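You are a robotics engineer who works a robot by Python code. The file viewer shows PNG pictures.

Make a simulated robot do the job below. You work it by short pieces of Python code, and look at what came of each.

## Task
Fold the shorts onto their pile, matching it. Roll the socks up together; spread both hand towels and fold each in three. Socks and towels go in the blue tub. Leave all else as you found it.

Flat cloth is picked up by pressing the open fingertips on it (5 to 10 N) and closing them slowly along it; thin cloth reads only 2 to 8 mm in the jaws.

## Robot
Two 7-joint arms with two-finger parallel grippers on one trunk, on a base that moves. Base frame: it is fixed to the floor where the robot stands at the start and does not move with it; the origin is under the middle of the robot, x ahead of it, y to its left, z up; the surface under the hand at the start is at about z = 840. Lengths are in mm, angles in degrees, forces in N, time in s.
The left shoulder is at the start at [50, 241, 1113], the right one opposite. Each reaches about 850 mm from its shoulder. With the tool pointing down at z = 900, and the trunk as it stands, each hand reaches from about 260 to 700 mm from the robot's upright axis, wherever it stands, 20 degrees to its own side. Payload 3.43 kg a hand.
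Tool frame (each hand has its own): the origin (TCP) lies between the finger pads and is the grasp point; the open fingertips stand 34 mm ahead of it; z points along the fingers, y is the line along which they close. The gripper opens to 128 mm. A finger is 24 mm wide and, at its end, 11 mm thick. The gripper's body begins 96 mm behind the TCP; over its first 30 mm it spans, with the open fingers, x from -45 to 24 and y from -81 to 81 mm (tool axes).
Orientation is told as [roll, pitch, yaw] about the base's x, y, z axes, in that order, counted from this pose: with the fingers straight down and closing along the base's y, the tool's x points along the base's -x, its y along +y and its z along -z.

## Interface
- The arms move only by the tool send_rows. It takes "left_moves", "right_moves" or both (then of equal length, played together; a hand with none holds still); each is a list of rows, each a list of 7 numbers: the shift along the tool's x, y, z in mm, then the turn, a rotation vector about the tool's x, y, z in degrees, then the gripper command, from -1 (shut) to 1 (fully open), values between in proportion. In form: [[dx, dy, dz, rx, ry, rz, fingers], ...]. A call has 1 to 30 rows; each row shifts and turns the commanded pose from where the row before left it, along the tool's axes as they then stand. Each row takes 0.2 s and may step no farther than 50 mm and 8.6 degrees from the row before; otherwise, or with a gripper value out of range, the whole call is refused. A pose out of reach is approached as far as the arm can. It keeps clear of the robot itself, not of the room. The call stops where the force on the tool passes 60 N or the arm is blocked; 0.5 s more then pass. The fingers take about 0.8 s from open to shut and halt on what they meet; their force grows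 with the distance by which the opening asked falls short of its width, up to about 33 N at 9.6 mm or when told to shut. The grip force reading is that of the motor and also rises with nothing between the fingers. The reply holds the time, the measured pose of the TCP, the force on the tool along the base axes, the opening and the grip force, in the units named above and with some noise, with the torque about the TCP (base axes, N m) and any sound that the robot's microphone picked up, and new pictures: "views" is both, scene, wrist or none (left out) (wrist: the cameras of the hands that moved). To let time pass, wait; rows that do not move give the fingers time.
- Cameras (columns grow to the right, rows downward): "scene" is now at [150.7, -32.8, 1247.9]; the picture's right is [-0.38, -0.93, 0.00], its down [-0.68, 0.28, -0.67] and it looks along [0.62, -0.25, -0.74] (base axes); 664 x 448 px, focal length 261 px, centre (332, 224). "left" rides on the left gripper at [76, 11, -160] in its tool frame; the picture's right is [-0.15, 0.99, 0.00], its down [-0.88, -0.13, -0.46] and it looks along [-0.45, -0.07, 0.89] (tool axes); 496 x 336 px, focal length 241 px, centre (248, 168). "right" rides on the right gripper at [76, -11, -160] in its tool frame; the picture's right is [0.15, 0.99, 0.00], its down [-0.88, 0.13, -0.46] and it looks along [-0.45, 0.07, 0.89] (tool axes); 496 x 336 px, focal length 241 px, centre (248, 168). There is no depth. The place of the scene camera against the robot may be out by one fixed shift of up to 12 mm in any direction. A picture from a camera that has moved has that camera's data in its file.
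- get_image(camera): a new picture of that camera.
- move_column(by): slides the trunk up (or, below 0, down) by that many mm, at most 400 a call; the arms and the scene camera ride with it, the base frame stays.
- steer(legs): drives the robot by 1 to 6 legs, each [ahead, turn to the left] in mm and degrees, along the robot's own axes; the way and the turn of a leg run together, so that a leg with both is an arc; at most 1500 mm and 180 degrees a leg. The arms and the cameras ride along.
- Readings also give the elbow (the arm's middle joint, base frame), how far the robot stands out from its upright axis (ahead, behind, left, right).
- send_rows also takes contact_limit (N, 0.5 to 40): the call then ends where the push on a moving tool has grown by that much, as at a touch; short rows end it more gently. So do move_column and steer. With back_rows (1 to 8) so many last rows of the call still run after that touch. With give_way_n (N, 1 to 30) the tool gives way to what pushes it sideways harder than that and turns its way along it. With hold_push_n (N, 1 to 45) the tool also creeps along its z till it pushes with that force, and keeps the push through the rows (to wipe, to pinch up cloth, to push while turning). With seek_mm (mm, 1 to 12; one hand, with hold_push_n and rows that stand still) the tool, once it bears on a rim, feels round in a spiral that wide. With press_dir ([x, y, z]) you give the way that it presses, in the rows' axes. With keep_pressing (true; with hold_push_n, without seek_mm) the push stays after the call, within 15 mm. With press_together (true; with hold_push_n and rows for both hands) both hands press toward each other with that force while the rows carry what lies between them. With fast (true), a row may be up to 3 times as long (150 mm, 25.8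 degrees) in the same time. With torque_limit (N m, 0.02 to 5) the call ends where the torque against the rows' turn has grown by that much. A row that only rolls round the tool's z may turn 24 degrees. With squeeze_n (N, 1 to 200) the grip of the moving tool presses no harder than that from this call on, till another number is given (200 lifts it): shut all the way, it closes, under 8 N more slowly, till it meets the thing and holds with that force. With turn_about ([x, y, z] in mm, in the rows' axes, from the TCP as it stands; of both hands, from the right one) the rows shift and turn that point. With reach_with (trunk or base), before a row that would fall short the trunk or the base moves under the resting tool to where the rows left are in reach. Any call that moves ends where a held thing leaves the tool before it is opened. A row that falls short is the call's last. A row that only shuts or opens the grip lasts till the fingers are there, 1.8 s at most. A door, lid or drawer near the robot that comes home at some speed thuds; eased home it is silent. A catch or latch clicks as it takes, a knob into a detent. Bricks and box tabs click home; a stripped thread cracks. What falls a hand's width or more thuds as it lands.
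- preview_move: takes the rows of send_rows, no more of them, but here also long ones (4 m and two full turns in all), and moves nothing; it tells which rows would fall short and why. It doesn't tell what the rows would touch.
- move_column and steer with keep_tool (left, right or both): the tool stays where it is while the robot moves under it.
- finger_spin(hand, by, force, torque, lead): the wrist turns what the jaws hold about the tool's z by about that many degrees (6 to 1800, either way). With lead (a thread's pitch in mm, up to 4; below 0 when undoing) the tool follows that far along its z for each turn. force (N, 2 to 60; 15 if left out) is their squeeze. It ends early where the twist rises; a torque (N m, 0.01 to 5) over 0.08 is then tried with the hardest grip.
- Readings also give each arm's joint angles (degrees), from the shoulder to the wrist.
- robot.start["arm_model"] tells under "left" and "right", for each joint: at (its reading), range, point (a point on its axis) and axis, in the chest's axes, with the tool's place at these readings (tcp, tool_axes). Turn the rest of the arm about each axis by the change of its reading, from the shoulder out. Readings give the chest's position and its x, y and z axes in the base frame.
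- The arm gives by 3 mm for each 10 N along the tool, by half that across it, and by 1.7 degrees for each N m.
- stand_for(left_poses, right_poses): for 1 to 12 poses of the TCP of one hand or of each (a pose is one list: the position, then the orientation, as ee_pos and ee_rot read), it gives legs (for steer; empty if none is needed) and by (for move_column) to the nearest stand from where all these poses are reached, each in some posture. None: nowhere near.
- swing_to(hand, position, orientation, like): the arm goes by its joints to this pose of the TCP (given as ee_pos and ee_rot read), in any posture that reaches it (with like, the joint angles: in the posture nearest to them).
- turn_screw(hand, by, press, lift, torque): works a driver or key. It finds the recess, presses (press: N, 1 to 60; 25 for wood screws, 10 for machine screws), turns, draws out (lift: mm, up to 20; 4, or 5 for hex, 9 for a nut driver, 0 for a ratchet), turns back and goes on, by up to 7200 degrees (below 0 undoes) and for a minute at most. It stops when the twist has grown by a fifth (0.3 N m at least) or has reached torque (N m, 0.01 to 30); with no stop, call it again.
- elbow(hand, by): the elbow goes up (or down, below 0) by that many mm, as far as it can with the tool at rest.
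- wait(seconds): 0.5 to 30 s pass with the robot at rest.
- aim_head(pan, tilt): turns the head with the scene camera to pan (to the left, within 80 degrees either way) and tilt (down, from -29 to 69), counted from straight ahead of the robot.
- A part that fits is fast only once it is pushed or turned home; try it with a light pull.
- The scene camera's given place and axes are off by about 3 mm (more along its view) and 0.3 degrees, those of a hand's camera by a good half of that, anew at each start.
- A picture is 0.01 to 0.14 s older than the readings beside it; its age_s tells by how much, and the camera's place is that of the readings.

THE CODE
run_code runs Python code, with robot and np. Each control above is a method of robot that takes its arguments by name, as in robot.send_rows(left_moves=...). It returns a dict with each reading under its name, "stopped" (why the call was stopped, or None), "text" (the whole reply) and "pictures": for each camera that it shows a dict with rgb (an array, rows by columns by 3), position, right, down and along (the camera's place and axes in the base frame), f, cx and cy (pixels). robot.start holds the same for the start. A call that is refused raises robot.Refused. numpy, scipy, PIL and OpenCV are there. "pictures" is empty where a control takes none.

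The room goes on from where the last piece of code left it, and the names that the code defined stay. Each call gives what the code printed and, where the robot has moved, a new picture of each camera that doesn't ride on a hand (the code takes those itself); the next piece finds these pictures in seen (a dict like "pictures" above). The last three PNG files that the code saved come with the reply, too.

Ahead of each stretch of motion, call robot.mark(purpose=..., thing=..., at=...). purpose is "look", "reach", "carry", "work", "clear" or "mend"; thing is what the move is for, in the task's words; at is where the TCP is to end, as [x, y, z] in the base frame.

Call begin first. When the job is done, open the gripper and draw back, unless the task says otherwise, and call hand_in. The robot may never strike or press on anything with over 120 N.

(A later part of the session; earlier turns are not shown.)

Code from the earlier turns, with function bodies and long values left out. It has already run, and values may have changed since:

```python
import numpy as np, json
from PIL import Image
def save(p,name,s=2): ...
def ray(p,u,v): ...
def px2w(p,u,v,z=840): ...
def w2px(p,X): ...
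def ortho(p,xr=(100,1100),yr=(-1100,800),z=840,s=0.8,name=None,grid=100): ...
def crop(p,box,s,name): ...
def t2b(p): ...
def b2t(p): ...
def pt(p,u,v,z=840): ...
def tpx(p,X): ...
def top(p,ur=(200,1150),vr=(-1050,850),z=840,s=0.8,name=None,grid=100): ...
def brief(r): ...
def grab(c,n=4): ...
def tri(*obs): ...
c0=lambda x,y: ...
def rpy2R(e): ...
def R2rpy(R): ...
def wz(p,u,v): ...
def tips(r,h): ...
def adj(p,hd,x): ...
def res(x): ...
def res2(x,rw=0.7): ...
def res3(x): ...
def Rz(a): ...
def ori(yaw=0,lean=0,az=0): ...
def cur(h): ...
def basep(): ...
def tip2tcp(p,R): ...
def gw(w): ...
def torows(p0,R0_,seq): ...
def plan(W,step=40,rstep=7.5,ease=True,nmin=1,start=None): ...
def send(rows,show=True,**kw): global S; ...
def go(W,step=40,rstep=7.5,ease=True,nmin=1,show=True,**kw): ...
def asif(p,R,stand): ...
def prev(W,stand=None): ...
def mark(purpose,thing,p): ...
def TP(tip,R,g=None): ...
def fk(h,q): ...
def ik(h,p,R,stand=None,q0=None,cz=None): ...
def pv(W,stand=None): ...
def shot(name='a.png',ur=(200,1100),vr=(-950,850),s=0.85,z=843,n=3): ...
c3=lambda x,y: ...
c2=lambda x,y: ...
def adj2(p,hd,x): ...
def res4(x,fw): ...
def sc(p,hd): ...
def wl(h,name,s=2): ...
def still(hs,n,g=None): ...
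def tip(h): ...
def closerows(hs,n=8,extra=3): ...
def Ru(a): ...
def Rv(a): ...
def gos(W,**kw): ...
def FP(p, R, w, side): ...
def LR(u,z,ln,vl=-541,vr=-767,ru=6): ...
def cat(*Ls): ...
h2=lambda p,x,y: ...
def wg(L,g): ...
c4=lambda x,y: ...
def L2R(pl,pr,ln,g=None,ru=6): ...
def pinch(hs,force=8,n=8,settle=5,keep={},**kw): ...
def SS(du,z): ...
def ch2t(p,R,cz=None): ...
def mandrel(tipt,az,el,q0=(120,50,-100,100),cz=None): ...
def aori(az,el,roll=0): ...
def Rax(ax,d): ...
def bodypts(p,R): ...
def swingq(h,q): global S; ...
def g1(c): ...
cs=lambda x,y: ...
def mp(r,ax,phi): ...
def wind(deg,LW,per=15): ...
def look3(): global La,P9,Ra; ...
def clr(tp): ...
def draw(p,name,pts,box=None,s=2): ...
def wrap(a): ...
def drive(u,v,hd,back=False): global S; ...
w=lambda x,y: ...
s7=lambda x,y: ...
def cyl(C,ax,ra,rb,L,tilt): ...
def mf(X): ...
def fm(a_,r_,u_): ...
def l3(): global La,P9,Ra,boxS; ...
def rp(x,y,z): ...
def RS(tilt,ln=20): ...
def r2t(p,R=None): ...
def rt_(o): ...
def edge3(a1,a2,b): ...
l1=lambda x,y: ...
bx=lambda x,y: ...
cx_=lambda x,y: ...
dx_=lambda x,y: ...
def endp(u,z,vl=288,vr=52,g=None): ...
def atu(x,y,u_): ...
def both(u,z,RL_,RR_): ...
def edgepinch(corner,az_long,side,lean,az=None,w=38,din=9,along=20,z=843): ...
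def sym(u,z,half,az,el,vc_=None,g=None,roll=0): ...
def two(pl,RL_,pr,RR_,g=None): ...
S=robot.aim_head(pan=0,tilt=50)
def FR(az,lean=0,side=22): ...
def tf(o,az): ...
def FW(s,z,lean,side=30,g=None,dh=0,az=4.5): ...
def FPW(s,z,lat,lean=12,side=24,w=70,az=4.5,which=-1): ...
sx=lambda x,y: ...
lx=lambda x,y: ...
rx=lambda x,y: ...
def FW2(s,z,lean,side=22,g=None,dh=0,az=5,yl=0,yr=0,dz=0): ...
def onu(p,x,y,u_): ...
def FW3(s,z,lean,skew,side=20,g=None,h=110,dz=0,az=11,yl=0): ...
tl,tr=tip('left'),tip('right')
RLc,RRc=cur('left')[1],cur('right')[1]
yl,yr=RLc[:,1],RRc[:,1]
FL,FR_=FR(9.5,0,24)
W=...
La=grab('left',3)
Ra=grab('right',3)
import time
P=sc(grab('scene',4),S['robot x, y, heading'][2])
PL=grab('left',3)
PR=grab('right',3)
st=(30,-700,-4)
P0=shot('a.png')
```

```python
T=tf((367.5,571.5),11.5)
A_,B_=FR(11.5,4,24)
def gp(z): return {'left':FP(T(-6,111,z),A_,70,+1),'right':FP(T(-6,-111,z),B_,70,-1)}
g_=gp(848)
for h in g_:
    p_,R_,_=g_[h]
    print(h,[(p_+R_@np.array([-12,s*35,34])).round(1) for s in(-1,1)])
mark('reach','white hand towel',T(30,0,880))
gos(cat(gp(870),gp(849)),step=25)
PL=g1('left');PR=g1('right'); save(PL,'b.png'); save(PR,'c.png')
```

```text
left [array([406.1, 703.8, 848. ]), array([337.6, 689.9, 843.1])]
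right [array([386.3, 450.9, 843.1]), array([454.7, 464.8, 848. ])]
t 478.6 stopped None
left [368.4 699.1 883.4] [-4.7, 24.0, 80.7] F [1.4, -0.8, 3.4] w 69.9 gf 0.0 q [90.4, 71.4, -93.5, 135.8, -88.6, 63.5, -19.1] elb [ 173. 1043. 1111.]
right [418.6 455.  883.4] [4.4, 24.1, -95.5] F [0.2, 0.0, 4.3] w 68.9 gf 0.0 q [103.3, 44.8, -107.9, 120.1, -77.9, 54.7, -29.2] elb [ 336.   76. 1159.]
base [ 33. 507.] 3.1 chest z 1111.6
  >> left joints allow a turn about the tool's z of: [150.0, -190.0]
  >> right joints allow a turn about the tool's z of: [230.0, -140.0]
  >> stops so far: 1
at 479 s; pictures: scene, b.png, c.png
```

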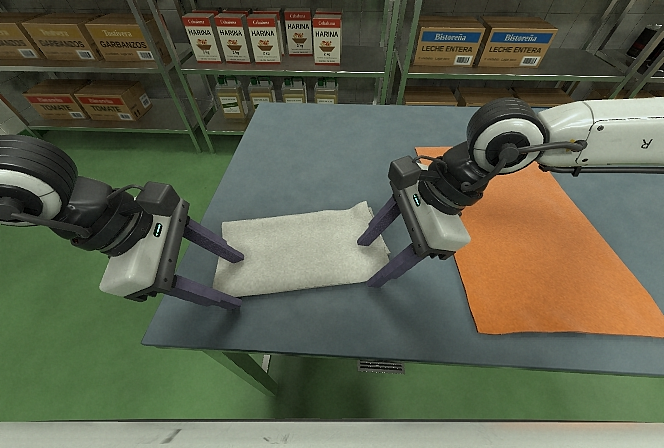

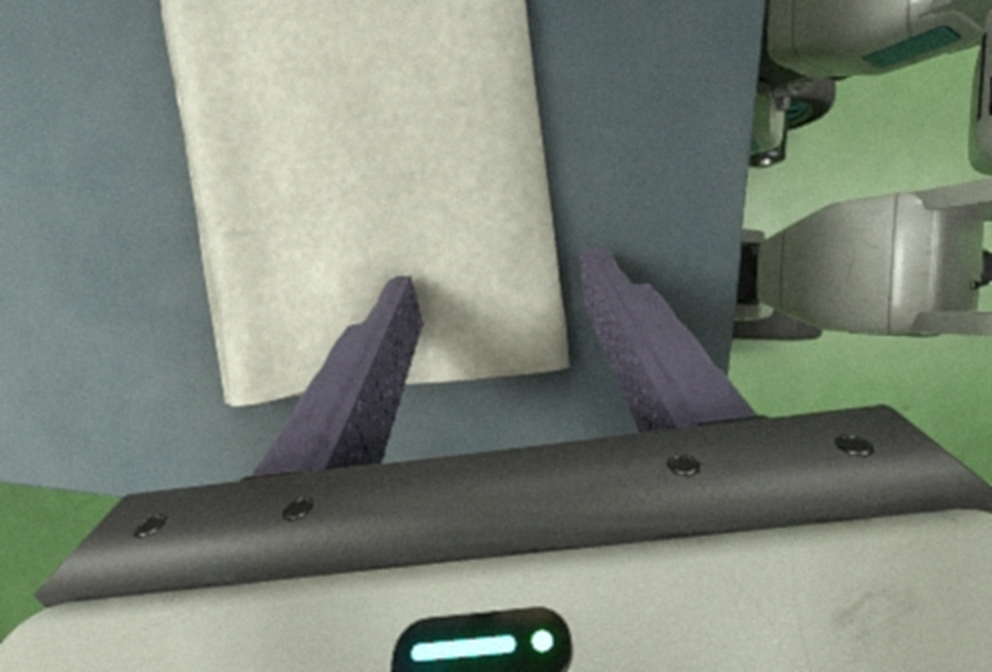

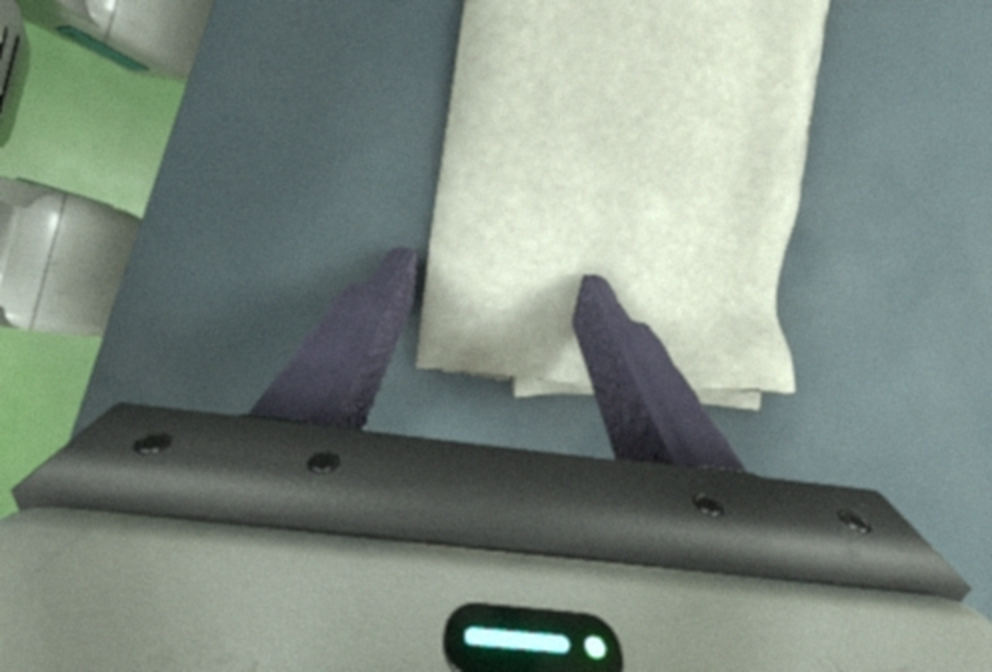

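```python
pinch(['left','right'],force=6,n=10,settle=4,keep={'left':-1,'right':1})
PL=g1('left');PR=g1('right'); save(PL,'b.png'); save(PR,'c.png')
P=g1('scene'); crop(P,(170,150,450,350),4,'a.png')
```

```text
pressed [('left', array([373.7, 685.5, 851.2]), [-0.6, 1.2, 5.6]), ('right', array([417.9, 469. , 851.9]), [-0.2, -0.1, 5.1])]
t 482.9 stopped None
left [399.3 704.  885.2] [-4.7, 24.4, 80.4] F [-3.3, -1.0, 6.7] w 10.9 gf 31.3 q [89.8, 68.6, -92.4, 129.0, -86.0, 63.8, -23.9] elb [ 186. 1038. 1110.]
right [448.2 463.  884.5] [4.3, 24.4, -95.5] F [-2.1, 3.0, 6.6] w 12.5 gf 31.8 q [101.5, 41.8, -106.3, 112.9, -75.1, 56.0, -33.8] elb [ 347.   89. 1155.]
base [ 33. 507.] 3.1 chest z 1111.5
  >> left joints allow a turn about the tool's z of: [150.0, -190.0]
  >> right joints allow a turn about the tool's z of: [230.0, -140.0]
  >> stops so far: 1
[array([404.3, 690.6, 854.3]), array([447.4, 477.3, 853.6])]
at 483 s; pictures: scene, b.png, c.png, a.png
```

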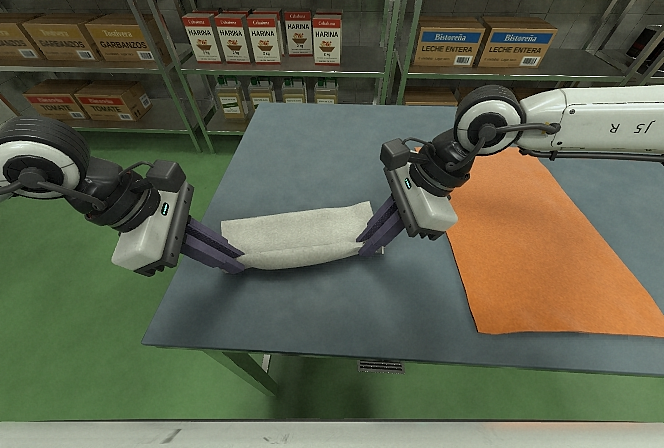

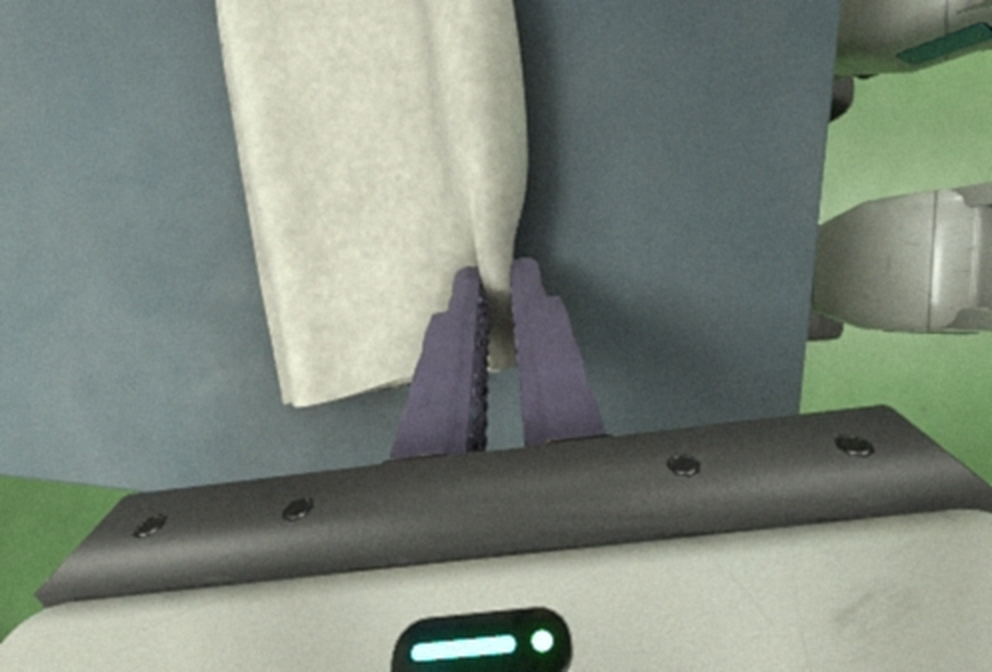

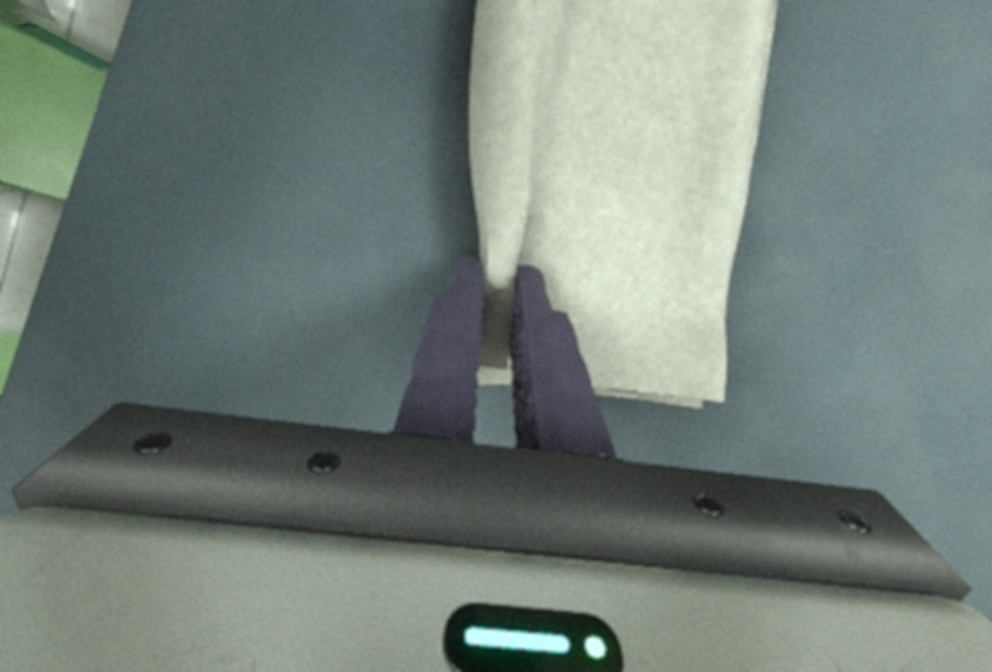

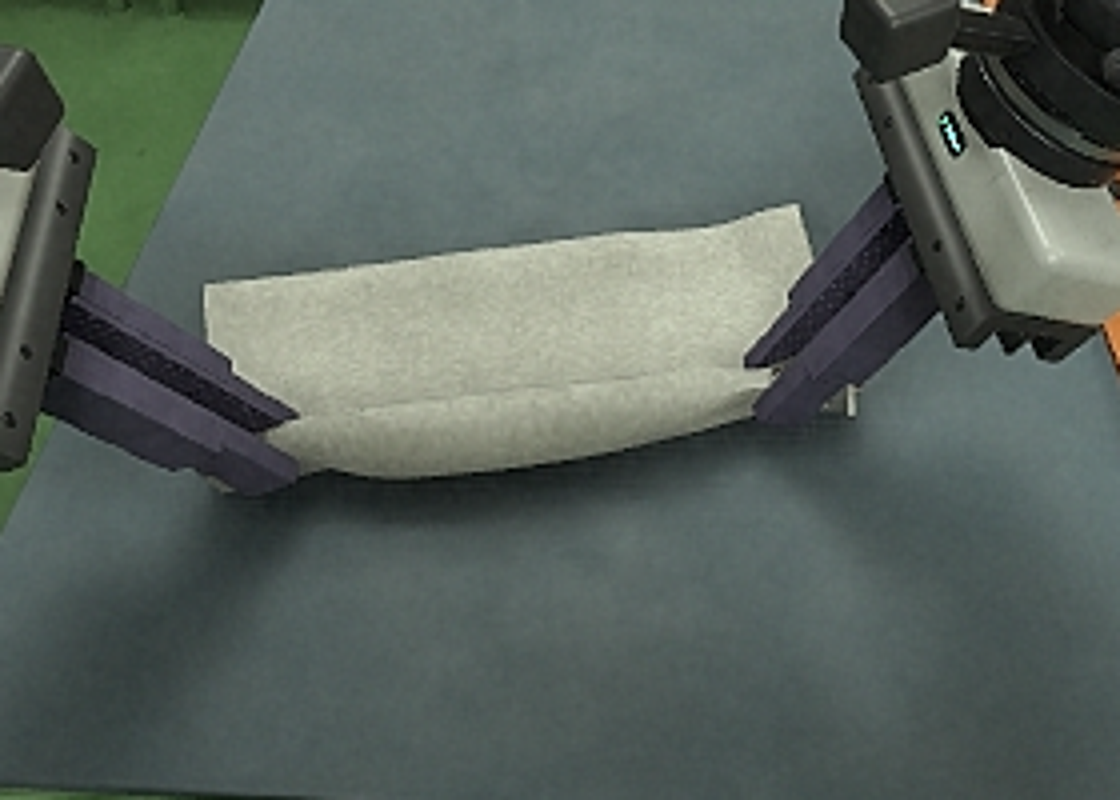

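```python
tl,tr=tip('left'),tip('right')
a_=np.array([np.cos(np.radians(11.5)),np.sin(np.radians(11.5)),0]); up=np.array([0,0,1.])
mark('carry','white hand towel',T(75,0,920))
A2,B2=FR(11.5,10,24)
gos(cat(two(tl+up*18+a_*2,A_,tr+up*18+a_*2,B_),two(tl+up*45+a_*12,A2,tr+up*45+a_*12,B2)),step=18)
PL=g1('left');PR=g1('right'); save(PL,'b.png'); save(PR,'c.png')
P=g1('scene'); crop(P,(170,140,450,340),4,'a.png')
```

```text
t 484.2 stopped None
left [409.7 705.8 927.4] [-10.7, 23.3, 78.6] F [-1.0, -1.3, -2.8] w 10.4 gf 29.5 q [94.3, 68.9, -88.3, 131.3, -86.2, 67.8, -20.7] elb [ 185. 1039. 1122.]
right [458.4 464.8 926.5] [10.8, 23.4, -92.7] F [0.7, 1.5, -0.2] w 12.2 gf 30.5 q [106.1, 43.1, -103.6, 115.6, -76.9, 57.4, -31.5] elb [ 338.   83. 1173.]
base [ 33. 507.] 3.1 chest z 1111.4
  >> left joints allow a turn about the tool's z of: [150.0, -190.0]
  >> right joints allow a turn about the tool's z of: [230.0, -140.0]
  >> stops so far: 1
at 484 s; pictures: scene, b.png, c.png, a.png
```

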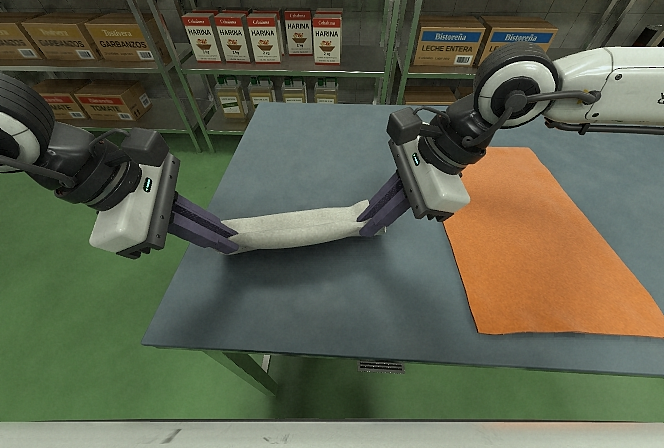

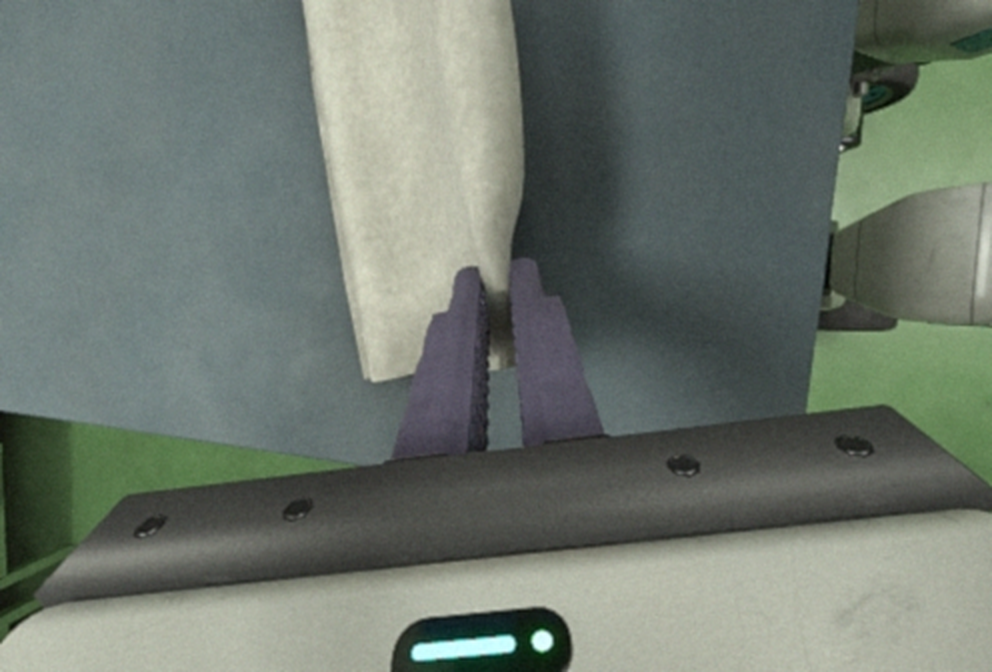

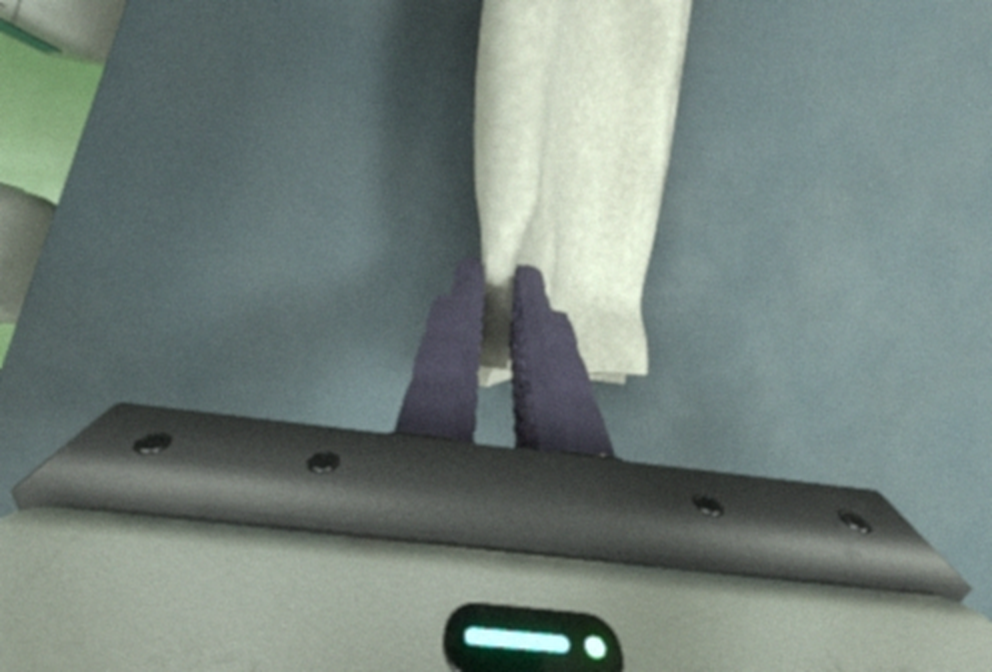

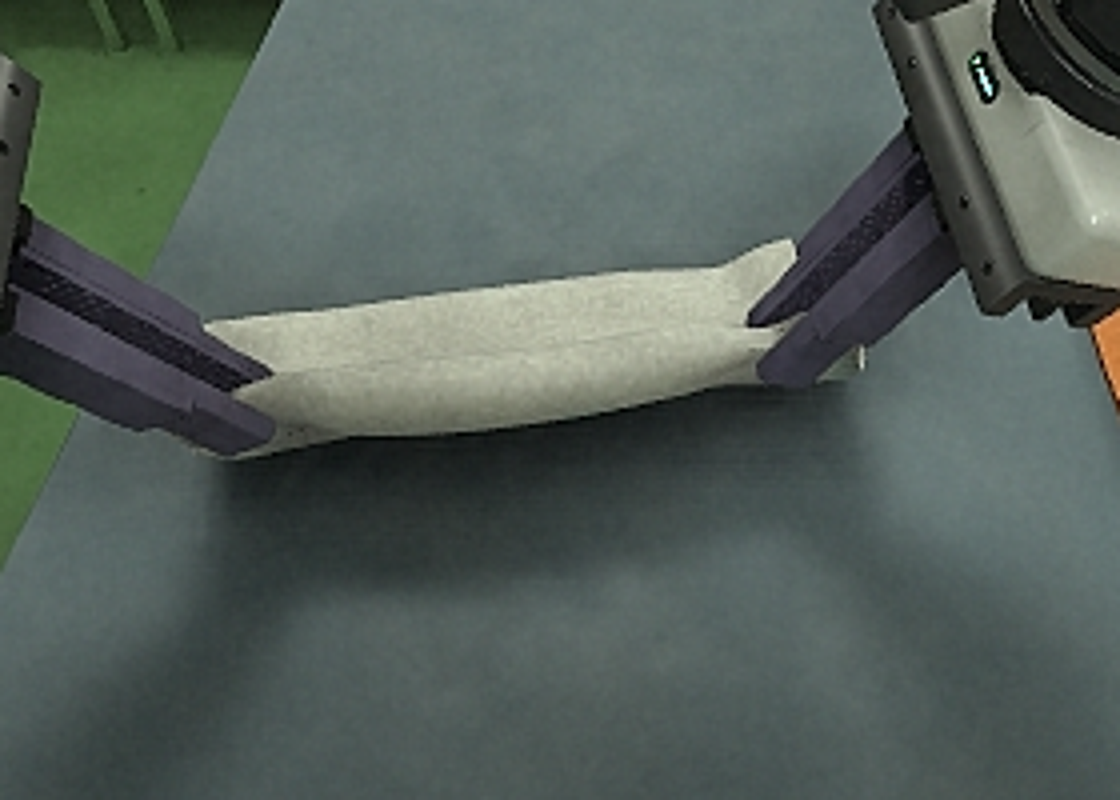

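```python
tl,tr=tip('left'),tip('right'); hwW=np.linalg.norm(tl-tr)/2; print(hwW,[ (k,S[k]) for k in S if 'stands' in k])
b_,hd=basep()
A3,B3=FR(hd,12,22)
A25,B25=FR(10,11,23)
mark('carry','white hand towel',(760,-750,880))
r=gos(cat(two(tl+up*65+a_*25,A25,tr+up*65+a_*25,B25),two(r2t((455,hwW+25,1045)),A3,r2t((455,-hwW+25,1045)),B3)),step=32)
PL=g1('left');PR=g1('right'); save(PL,'b.png'); save(PR,'c.png')
```

```text
109.23847150906137 [('stands out', [480.0, 280.0, 580.0, 500.0])]
t 486.3 stopped None
left [ 473.3  677.2 1075.1] [-13.0, 21.5, 69.7] F [-0.5, 0.1, -2.7] w 10.1 gf 28.4 q [109.1, 50.9, -80.0, 107.0, -69.5, 84.7, -31.4] elb [ 256.  989. 1182.]
right [ 485.7  433.5 1076.3] [13.0, 21.5, -100.9] F [1.6, 1.2, -2.3] w 12.2 gf 31.7 q [121.5, 43.8, -95.4, 106.1, -63.9, 74.4, -28.9] elb [ 311.   79. 1232.]
base [ 33. 507.] 3.1 chest z 1110.0
  >> left joints allow a turn about the tool's z of: [140.0, -210.0]
  >> right joints allow a turn about the tool's z of: [230.0, -150.0]
  >> stops so far: 1
at 487 s; pictures: scene, b.png, c.png
```

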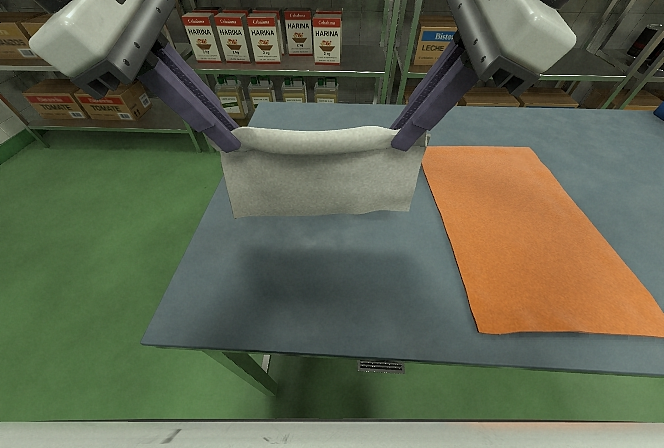

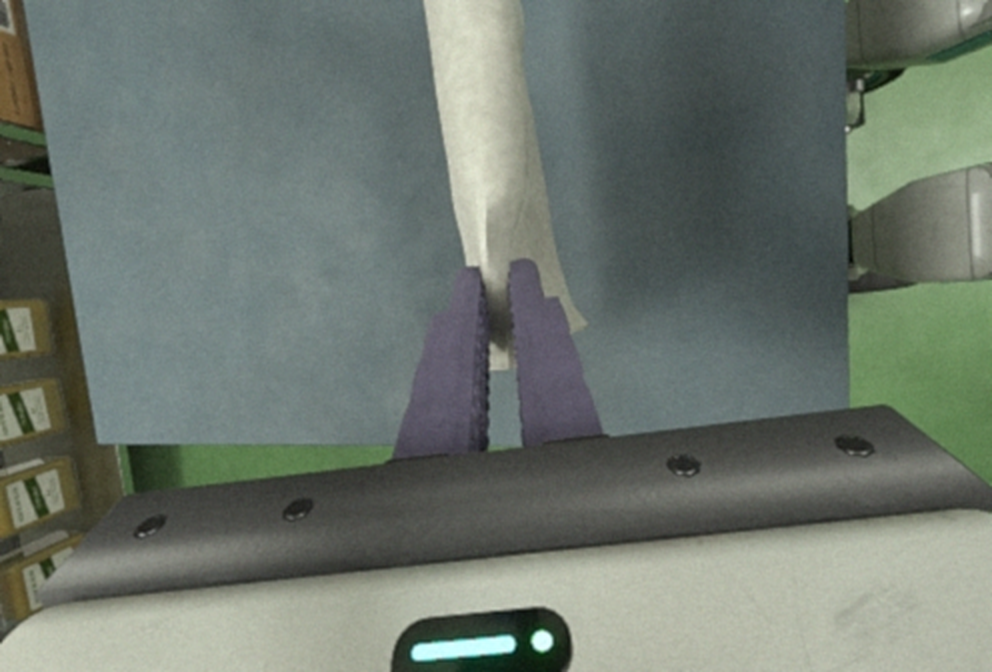

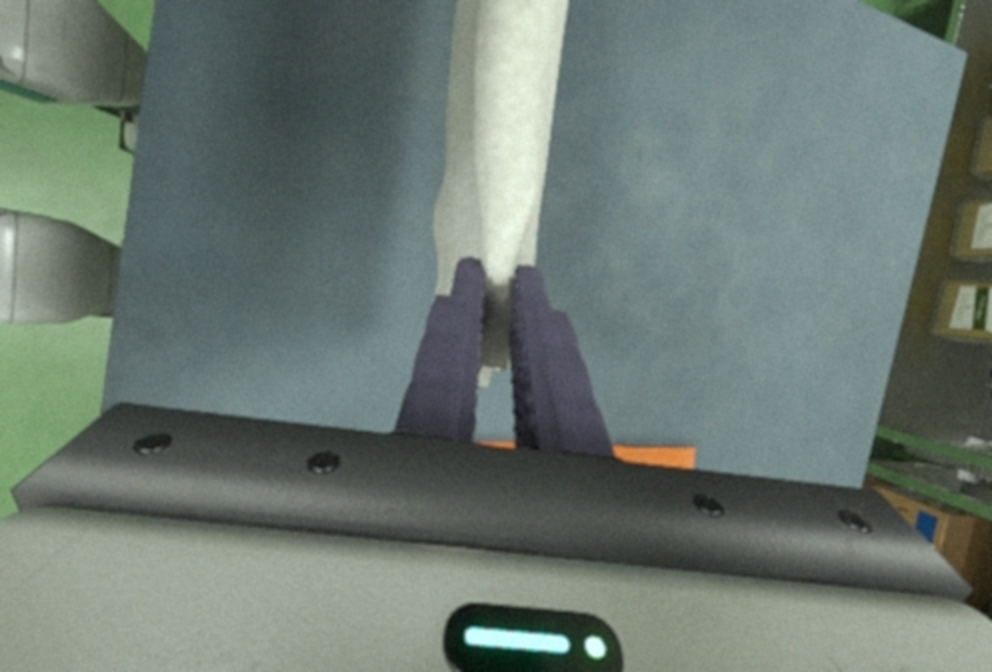

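```python
drive(28,-690,0)
P=sc(grab('scene',3),S['robot x, y, heading'][2]); save(P,'a.png')
```

```text
t 502.8 stopped None
left [ 442.  -585.4 1075.6] [-13.0, 21.5, 65.6] F [-0.2, -0.9, -1.5] w 9.1 gf 25.1 q [109.0, 51.1, -79.8, 107.1, -69.4, 84.8, -31.7] elb [ 247. -259. 1182.]
right [ 439.1 -829.1 1075.6] [12.8, 21.7, -105.3] F [1.2, 1.2, -0.4] w 9.9 gf 24.2 q [121.3, 43.7, -95.4, 105.9, -64.0, 74.4, -28.5] elb [  241. -1170.  1232.]
base [  -9. -725.] -0.9 chest z 1110.1
  >> stops so far: 1
at 503 s; pictures: scene, a.png
```

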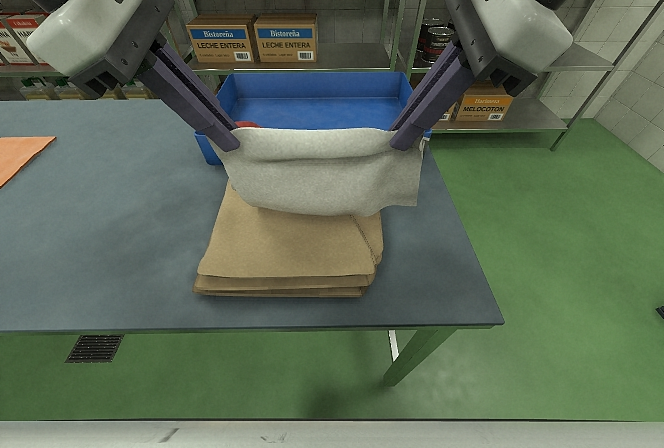

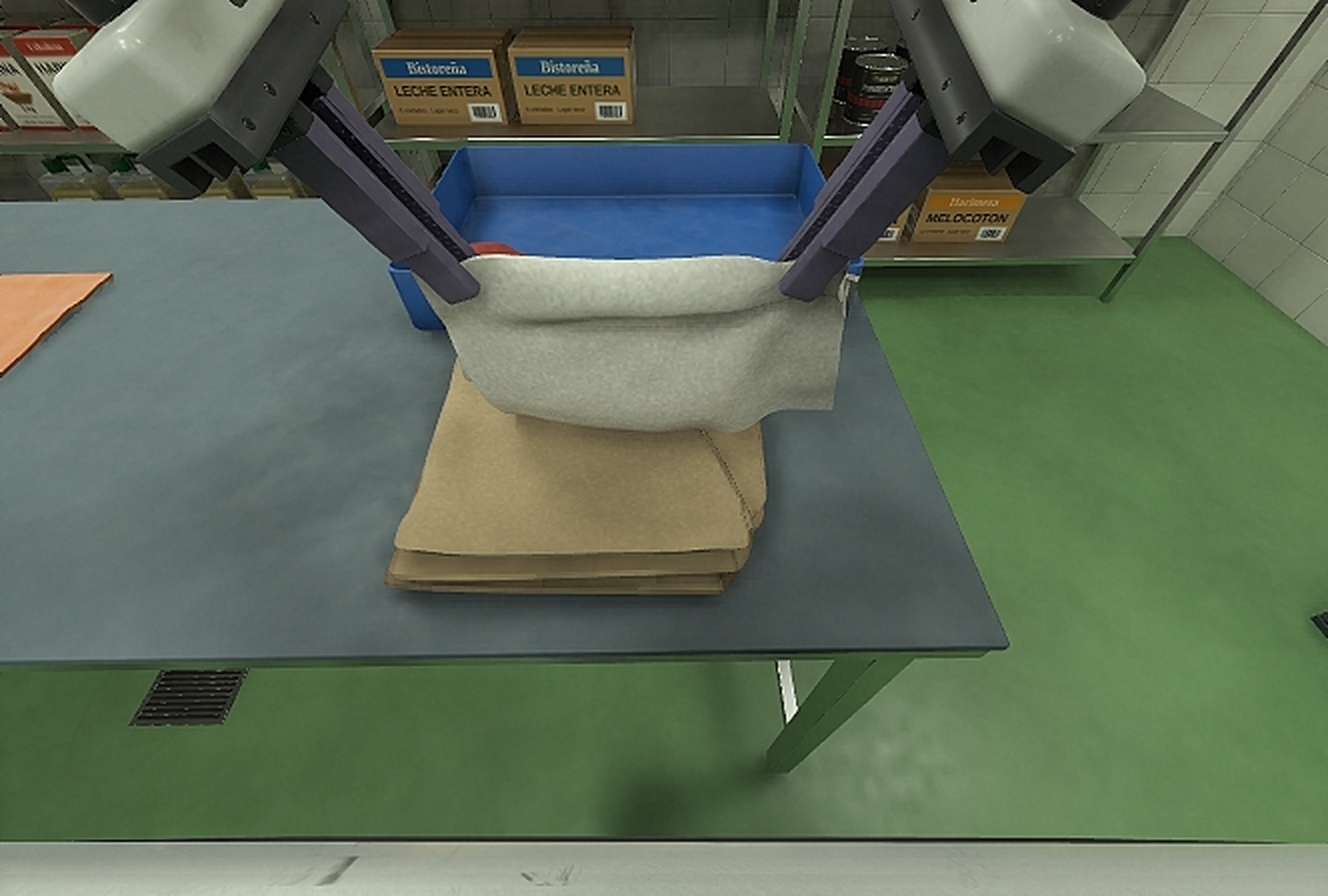

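```python
PL=grab('left',2);PR=grab('right',2); save(PL,'b.png'); save(PR,'c.png')
P=sc(grab('scene',3),S['robot x, y, heading'][2]); crop(P,(180,90,460,250),4,'a.png')
```

```text
at 504 s; pictures: b.png, c.png, a.png
```

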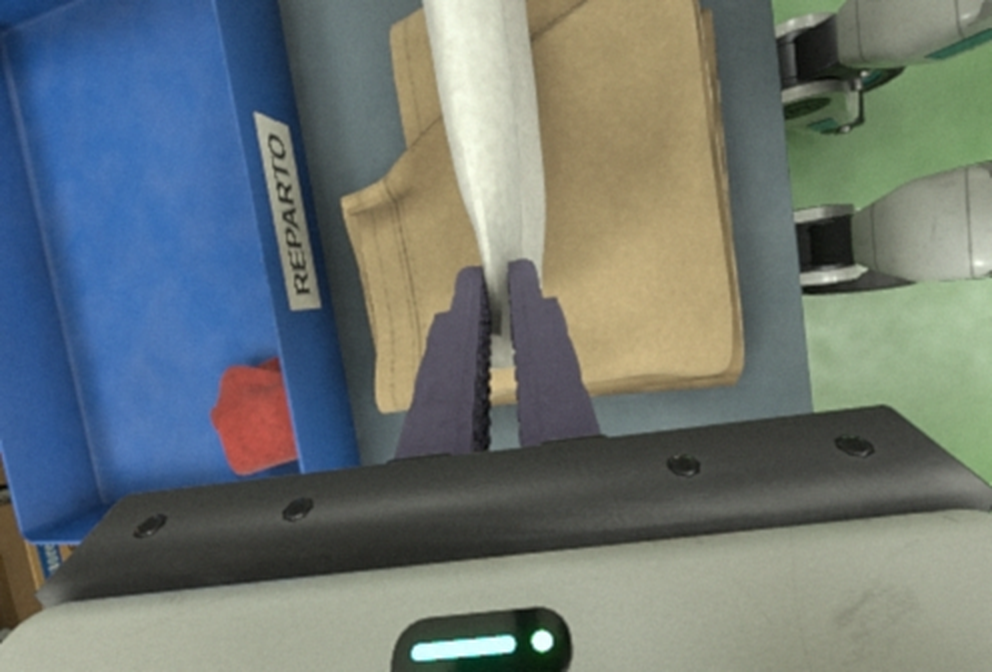

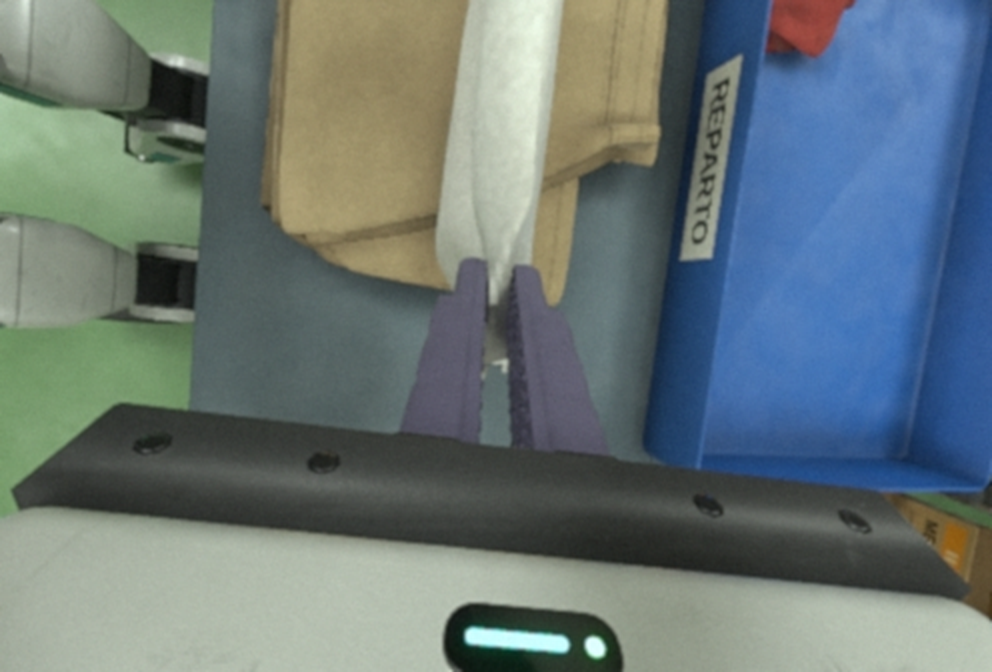

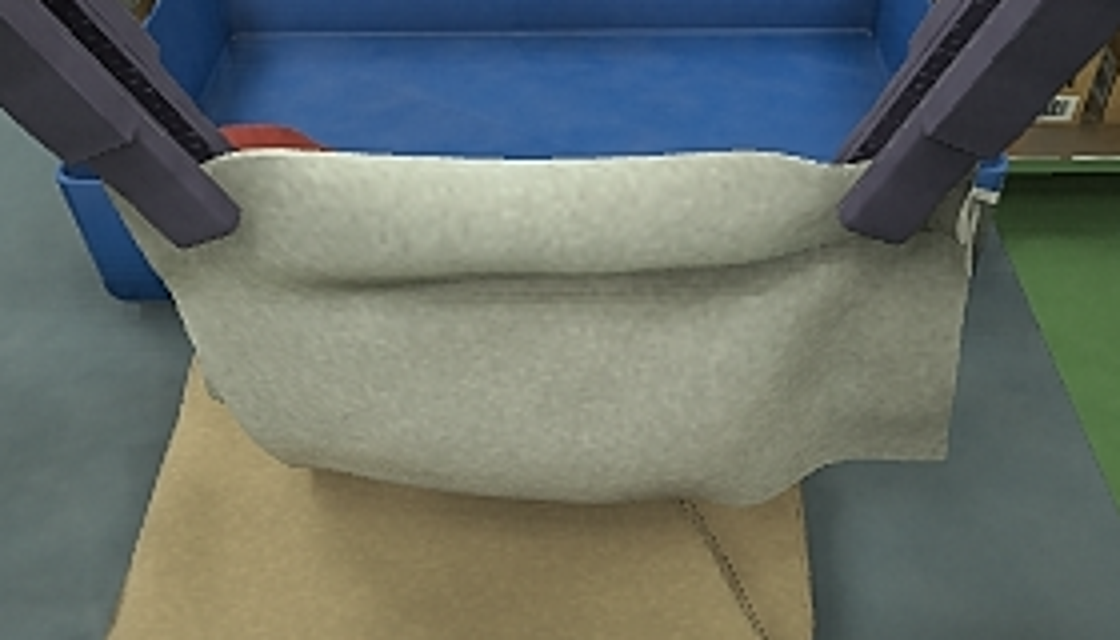

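```python
ims=[]
for i in range(4):
    p_=g1('scene'); ims.append(Image.fromarray(p_['rgb']).crop((190,110,450,240)).resize((780,390),Image.BICUBIC)); time.sleep(0.25)
W_=Image.new('RGB',(1560,780))
for i,im in enumerate(ims): W_.paste(im,((i%2)*780,(i//2)*390))
W_.save('a.png')
```

```text
at 504 s; pictures: a.png
```

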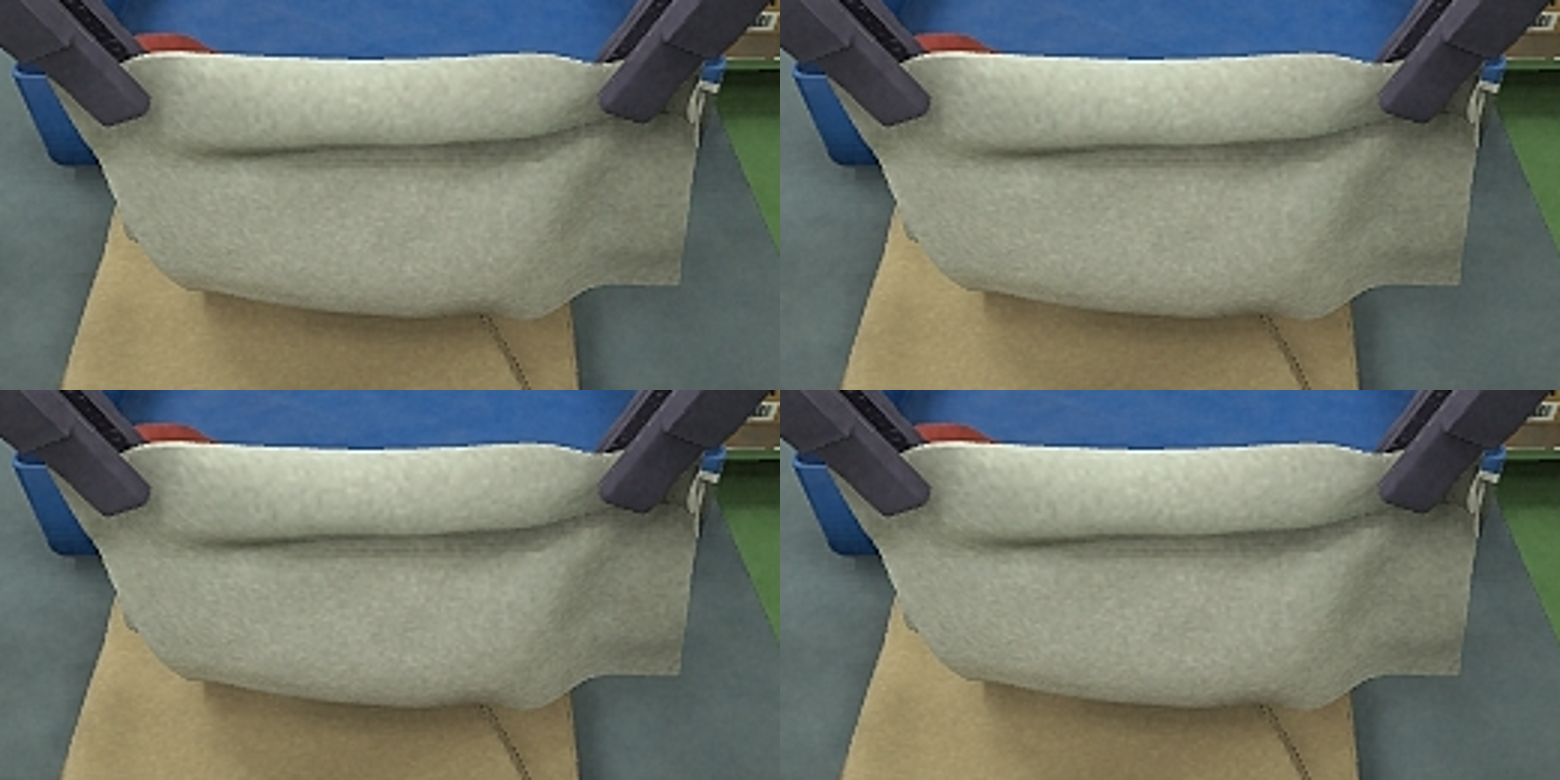

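```python
brief(S)
P=sc(grab('scene',2),S['robot x, y, heading'][2])
for x_,y_ in ((335,215),(416,204),(257,206),(330,160)):
    print([onu(P,x_,y_,u_) for u_ in (425,445,465)])
# tub from this stance
for x_,y_,z_ in ((195,132,920),(432,130,920),(228,74,920),(404,72,920),(238,98,843),(397,98,843)): print(pt(P,x_,y_,z_).round())
def clr(p_,R_,ny=100):
    X,Y,Z=np.meshgrid(np.linspace(-45,24,5),np.linspace(-ny,ny,41),np.linspace(-160,-96,5)); Q=p_+np.stack([X.ravel(),Y.ravel(),Z.ravel()],1)@R_.T
    d1=np.hypot(np.maximum(0,np.abs(Q[:,0]-664)-6),np.maximum(0,Q[:,2]-920)).min()
    d2=np.hypot(np.maximum(0,np.abs(Q[:,1]+955)-6),np.maximum(0,Q[:,2]-920)).min()
    return round(d1),round(d2)
st=(22,-725,0)
for u_,z_,lean in ((850,1040,50),(855,975,50),(830,945,44),(800,915,35),(775,890,28),(758,872,22),(750,862,18),(720,860,12)):
    A_,B_=FR(0,lean,21); o=[]
    for h,R_,v_ in (('left',A_,-638),('right',B_,-862)):
        p_,_,_=TP((u_,v_,z_),R_); q_,e_,_=ik(h,p_,R_,st); o.append((q_[3],e_,clr(p_,R_)))
    print(u_,z_,lean,o)
```

```text
t 502.8 stopped None
left [ 442.  -585.4 1075.6] [-13.0, 21.5, 65.6] F [-0.2, -0.9, -1.5] w 9.1 gf 25.1 q [109.0, 51.1, -79.8, 107.1, -69.4, 84.8, -31.7] elb [ 247. -259. 1182.]
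right [ 439.1 -829.1 1075.6] [12.8, 21.7, -105.3] F [1.2, 1.2, -0.4] w 9.9 gf 24.2 q [121.3, 43.7, -95.4, 105.9, -64.0, 74.4, -28.5] elb [  241. -1170.  1232.]
base [  -9. -725.] -0.9 chest z 1110.1
  >> stops so far: 1
[array([ 425., -735.,  921.]), array([ 445., -736.,  899.]), array([ 465., -736.,  876.])]
[array([ 425., -863.,  945.]), array([ 445., -873.,  924.]), array([ 465., -883.,  903.])]
[array([ 425., -612.,  945.]), array([ 445., -604.,  924.]), array([ 465., -595.,  903.])]
[array([ 425., -728., 1031.]), array([ 445., -728., 1016.]), array([ 465., -728., 1001.])]
[ 685. -418.  920.]
[ 685. -965.  920.]
[1022. -411.  920.]
[1028. -967.  920.]
[1029. -418.  843.]
[1019. -958.  843.]
850 1040 50 [(np.float64(34.0), 0.0, (116, 358)), (np.float64(36.0), 0.0, (116, 111))]
855 975 50 [(np.float64(35.0), 0.0, (61, 341)), (np.float64(38.0), 0.0, (61, 46))]
830 945 44 [(np.float64(41.0), 0.0, (35, 339)), (np.float64(42.0), 0.0, (35, 31))]
800 915 35 [(np.float64(40.0), 0.0, (24, 338)), (np.float64(42.0), 0.0, (24, 24))]
775 890 28 [(np.float64(40.0), 0.0, (24, 337)), (np.float64(42.0), 0.0, (24, 16))]
758 872 22 [(np.float64(35.0), 0.1, (23, 337)), (np.float64(37.0), 0.0, (23, 12))]
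750 862 18 [(np.float64(27.0), 0.1, (22, 337)), (np.float64(30.0), 0.1, (22, 11))]
720 860 12 [(np.float64(31.0), 0.1, (34, 338)), (np.float64(34.0), 0.1, (34, 22))]
at 504 s; pictures: none, as the robot has not moved
```

```python
print('rim',[pt(p_,x/2,y/2,920).round() for p_,x,y in((PL,215,2),(PL,302,470),(PR,770,2),(PR,700,458))])
print('foot',[pt(p_,x/2,y/2,840).round() for p_,x,y in((PL,277,2),(PL,358,462),(PR,706,2),(PR,645,445))])
print('right wall rim',[pt(PR,x/2,y/2,920).round() for x,y in((700,470),(985,490))],'floor',[pt(PR,x/2,y/2,843).round() for x,y in((708,458),(905,458))])
print('sock',[pt(PL,x/2,y/2,870).round() for x,y in((278,358),(228,368),(212,412),(238,472))])
print(edge3((P,197,132),(P,430,130),h2(PL,260,240)))
```

```text
rim [array([ 667., -848.,  920.]), array([ 668., -478.,  920.]), array([ 666., -577.,  920.]), array([ 668., -932.,  920.])]
foot [array([ 668., -891.,  840.]), array([ 668., -454.,  840.]), array([ 665., -536.,  840.]), array([ 669., -948.,  840.])]
right wall rim [array([ 670., -942.,  920.]), array([1014., -958.,  920.])] floor [array([ 742., -959.,  843.]), array([1014., -953.,  843.])]
sock [array([ 713., -569.,  870.]), array([ 772., -565.,  870.]), array([ 802., -524.,  870.]), array([ 785., -461.,  870.])]
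[ 649.26377801 -662.52883903  940.9601223 ]
at 504 s; pictures: none, as the robot has not moved
```

```python
mark('carry','white hand towel',(760,-750,890))
S=robot.steer(legs=[[32,1.0]]); brief(S)
T=tf((0,-748),0); hw=112
def LW(u_,z_,lean,side=21,g=None,h=None,c=-748):
    h=hw if h is None else h
    A_,B_=FR(0,lean,side); return two((u_,c+h,z_),A_,(u_,c-h,z_),B_,g)
r=gos(cat(LW(560,1078,22,h=111,c=-728),LW(700,1082,36,c=-745),LW(800,1060,46),LW(848,1005,50)),step=38)
PL=g1('left');PR=g1('right'); save(PL,'b.png'); save(PR,'c.png')
P=g1('scene'); crop(P,(200,30,460,190),4,'a.png')
```

```text
t 504.9 stopped None
left [ 471.7 -578.  1075.4] [-13.0, 21.5, 66.6] F [-0.8, 0.4, -1.5] w 9.1 gf 24.9 q [109.0, 51.1, -79.8, 107.1, -69.4, 84.8, -31.7] elb [ 270. -256. 1182.]
right [ 472.8 -822.  1075.2] [12.7, 21.7, -104.4] F [0.8, 1.5, -0.6] w 9.9 gf 24.1 q [121.3, 43.7, -95.4, 105.9, -64.0, 74.4, -28.5] elb [  280. -1166.  1232.]
base [  26. -722.] -0.2 chest z 1110.0
  >> stops so far: 1
t 507.9 stopped None
left [ 822.3 -626.2 1025.7] [-51.7, 13.6, 54.9] F [-0.4, -3.0, -0.1] w 8.3 gf 23.1 q [93.2, 14.0, -82.3, 40.4, -93.7, 44.8, -73.8] elb [ 378. -428. 1129.]
right [ 822.9 -871.4 1025.2] [51.6, 13.3, -92.1] F [1.8, 2.9, 0.3] w 9.6 gf 23.0 q [96.2, 19.8, -91.2, 42.1, -81.4, 42.3, -79.9] elb [  372. -1052.  1141.]
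base [  26. -722.] -0.2 chest z 1109.3
  >> left joints allow a turn about the tool's z of: [90.0, -240.0]
  >> right joints allow a turn about the tool's z of: [260.0, -90.0]
  >> stops so far: 1
at 509 s; pictures: scene, b.png, c.png, a.png
```

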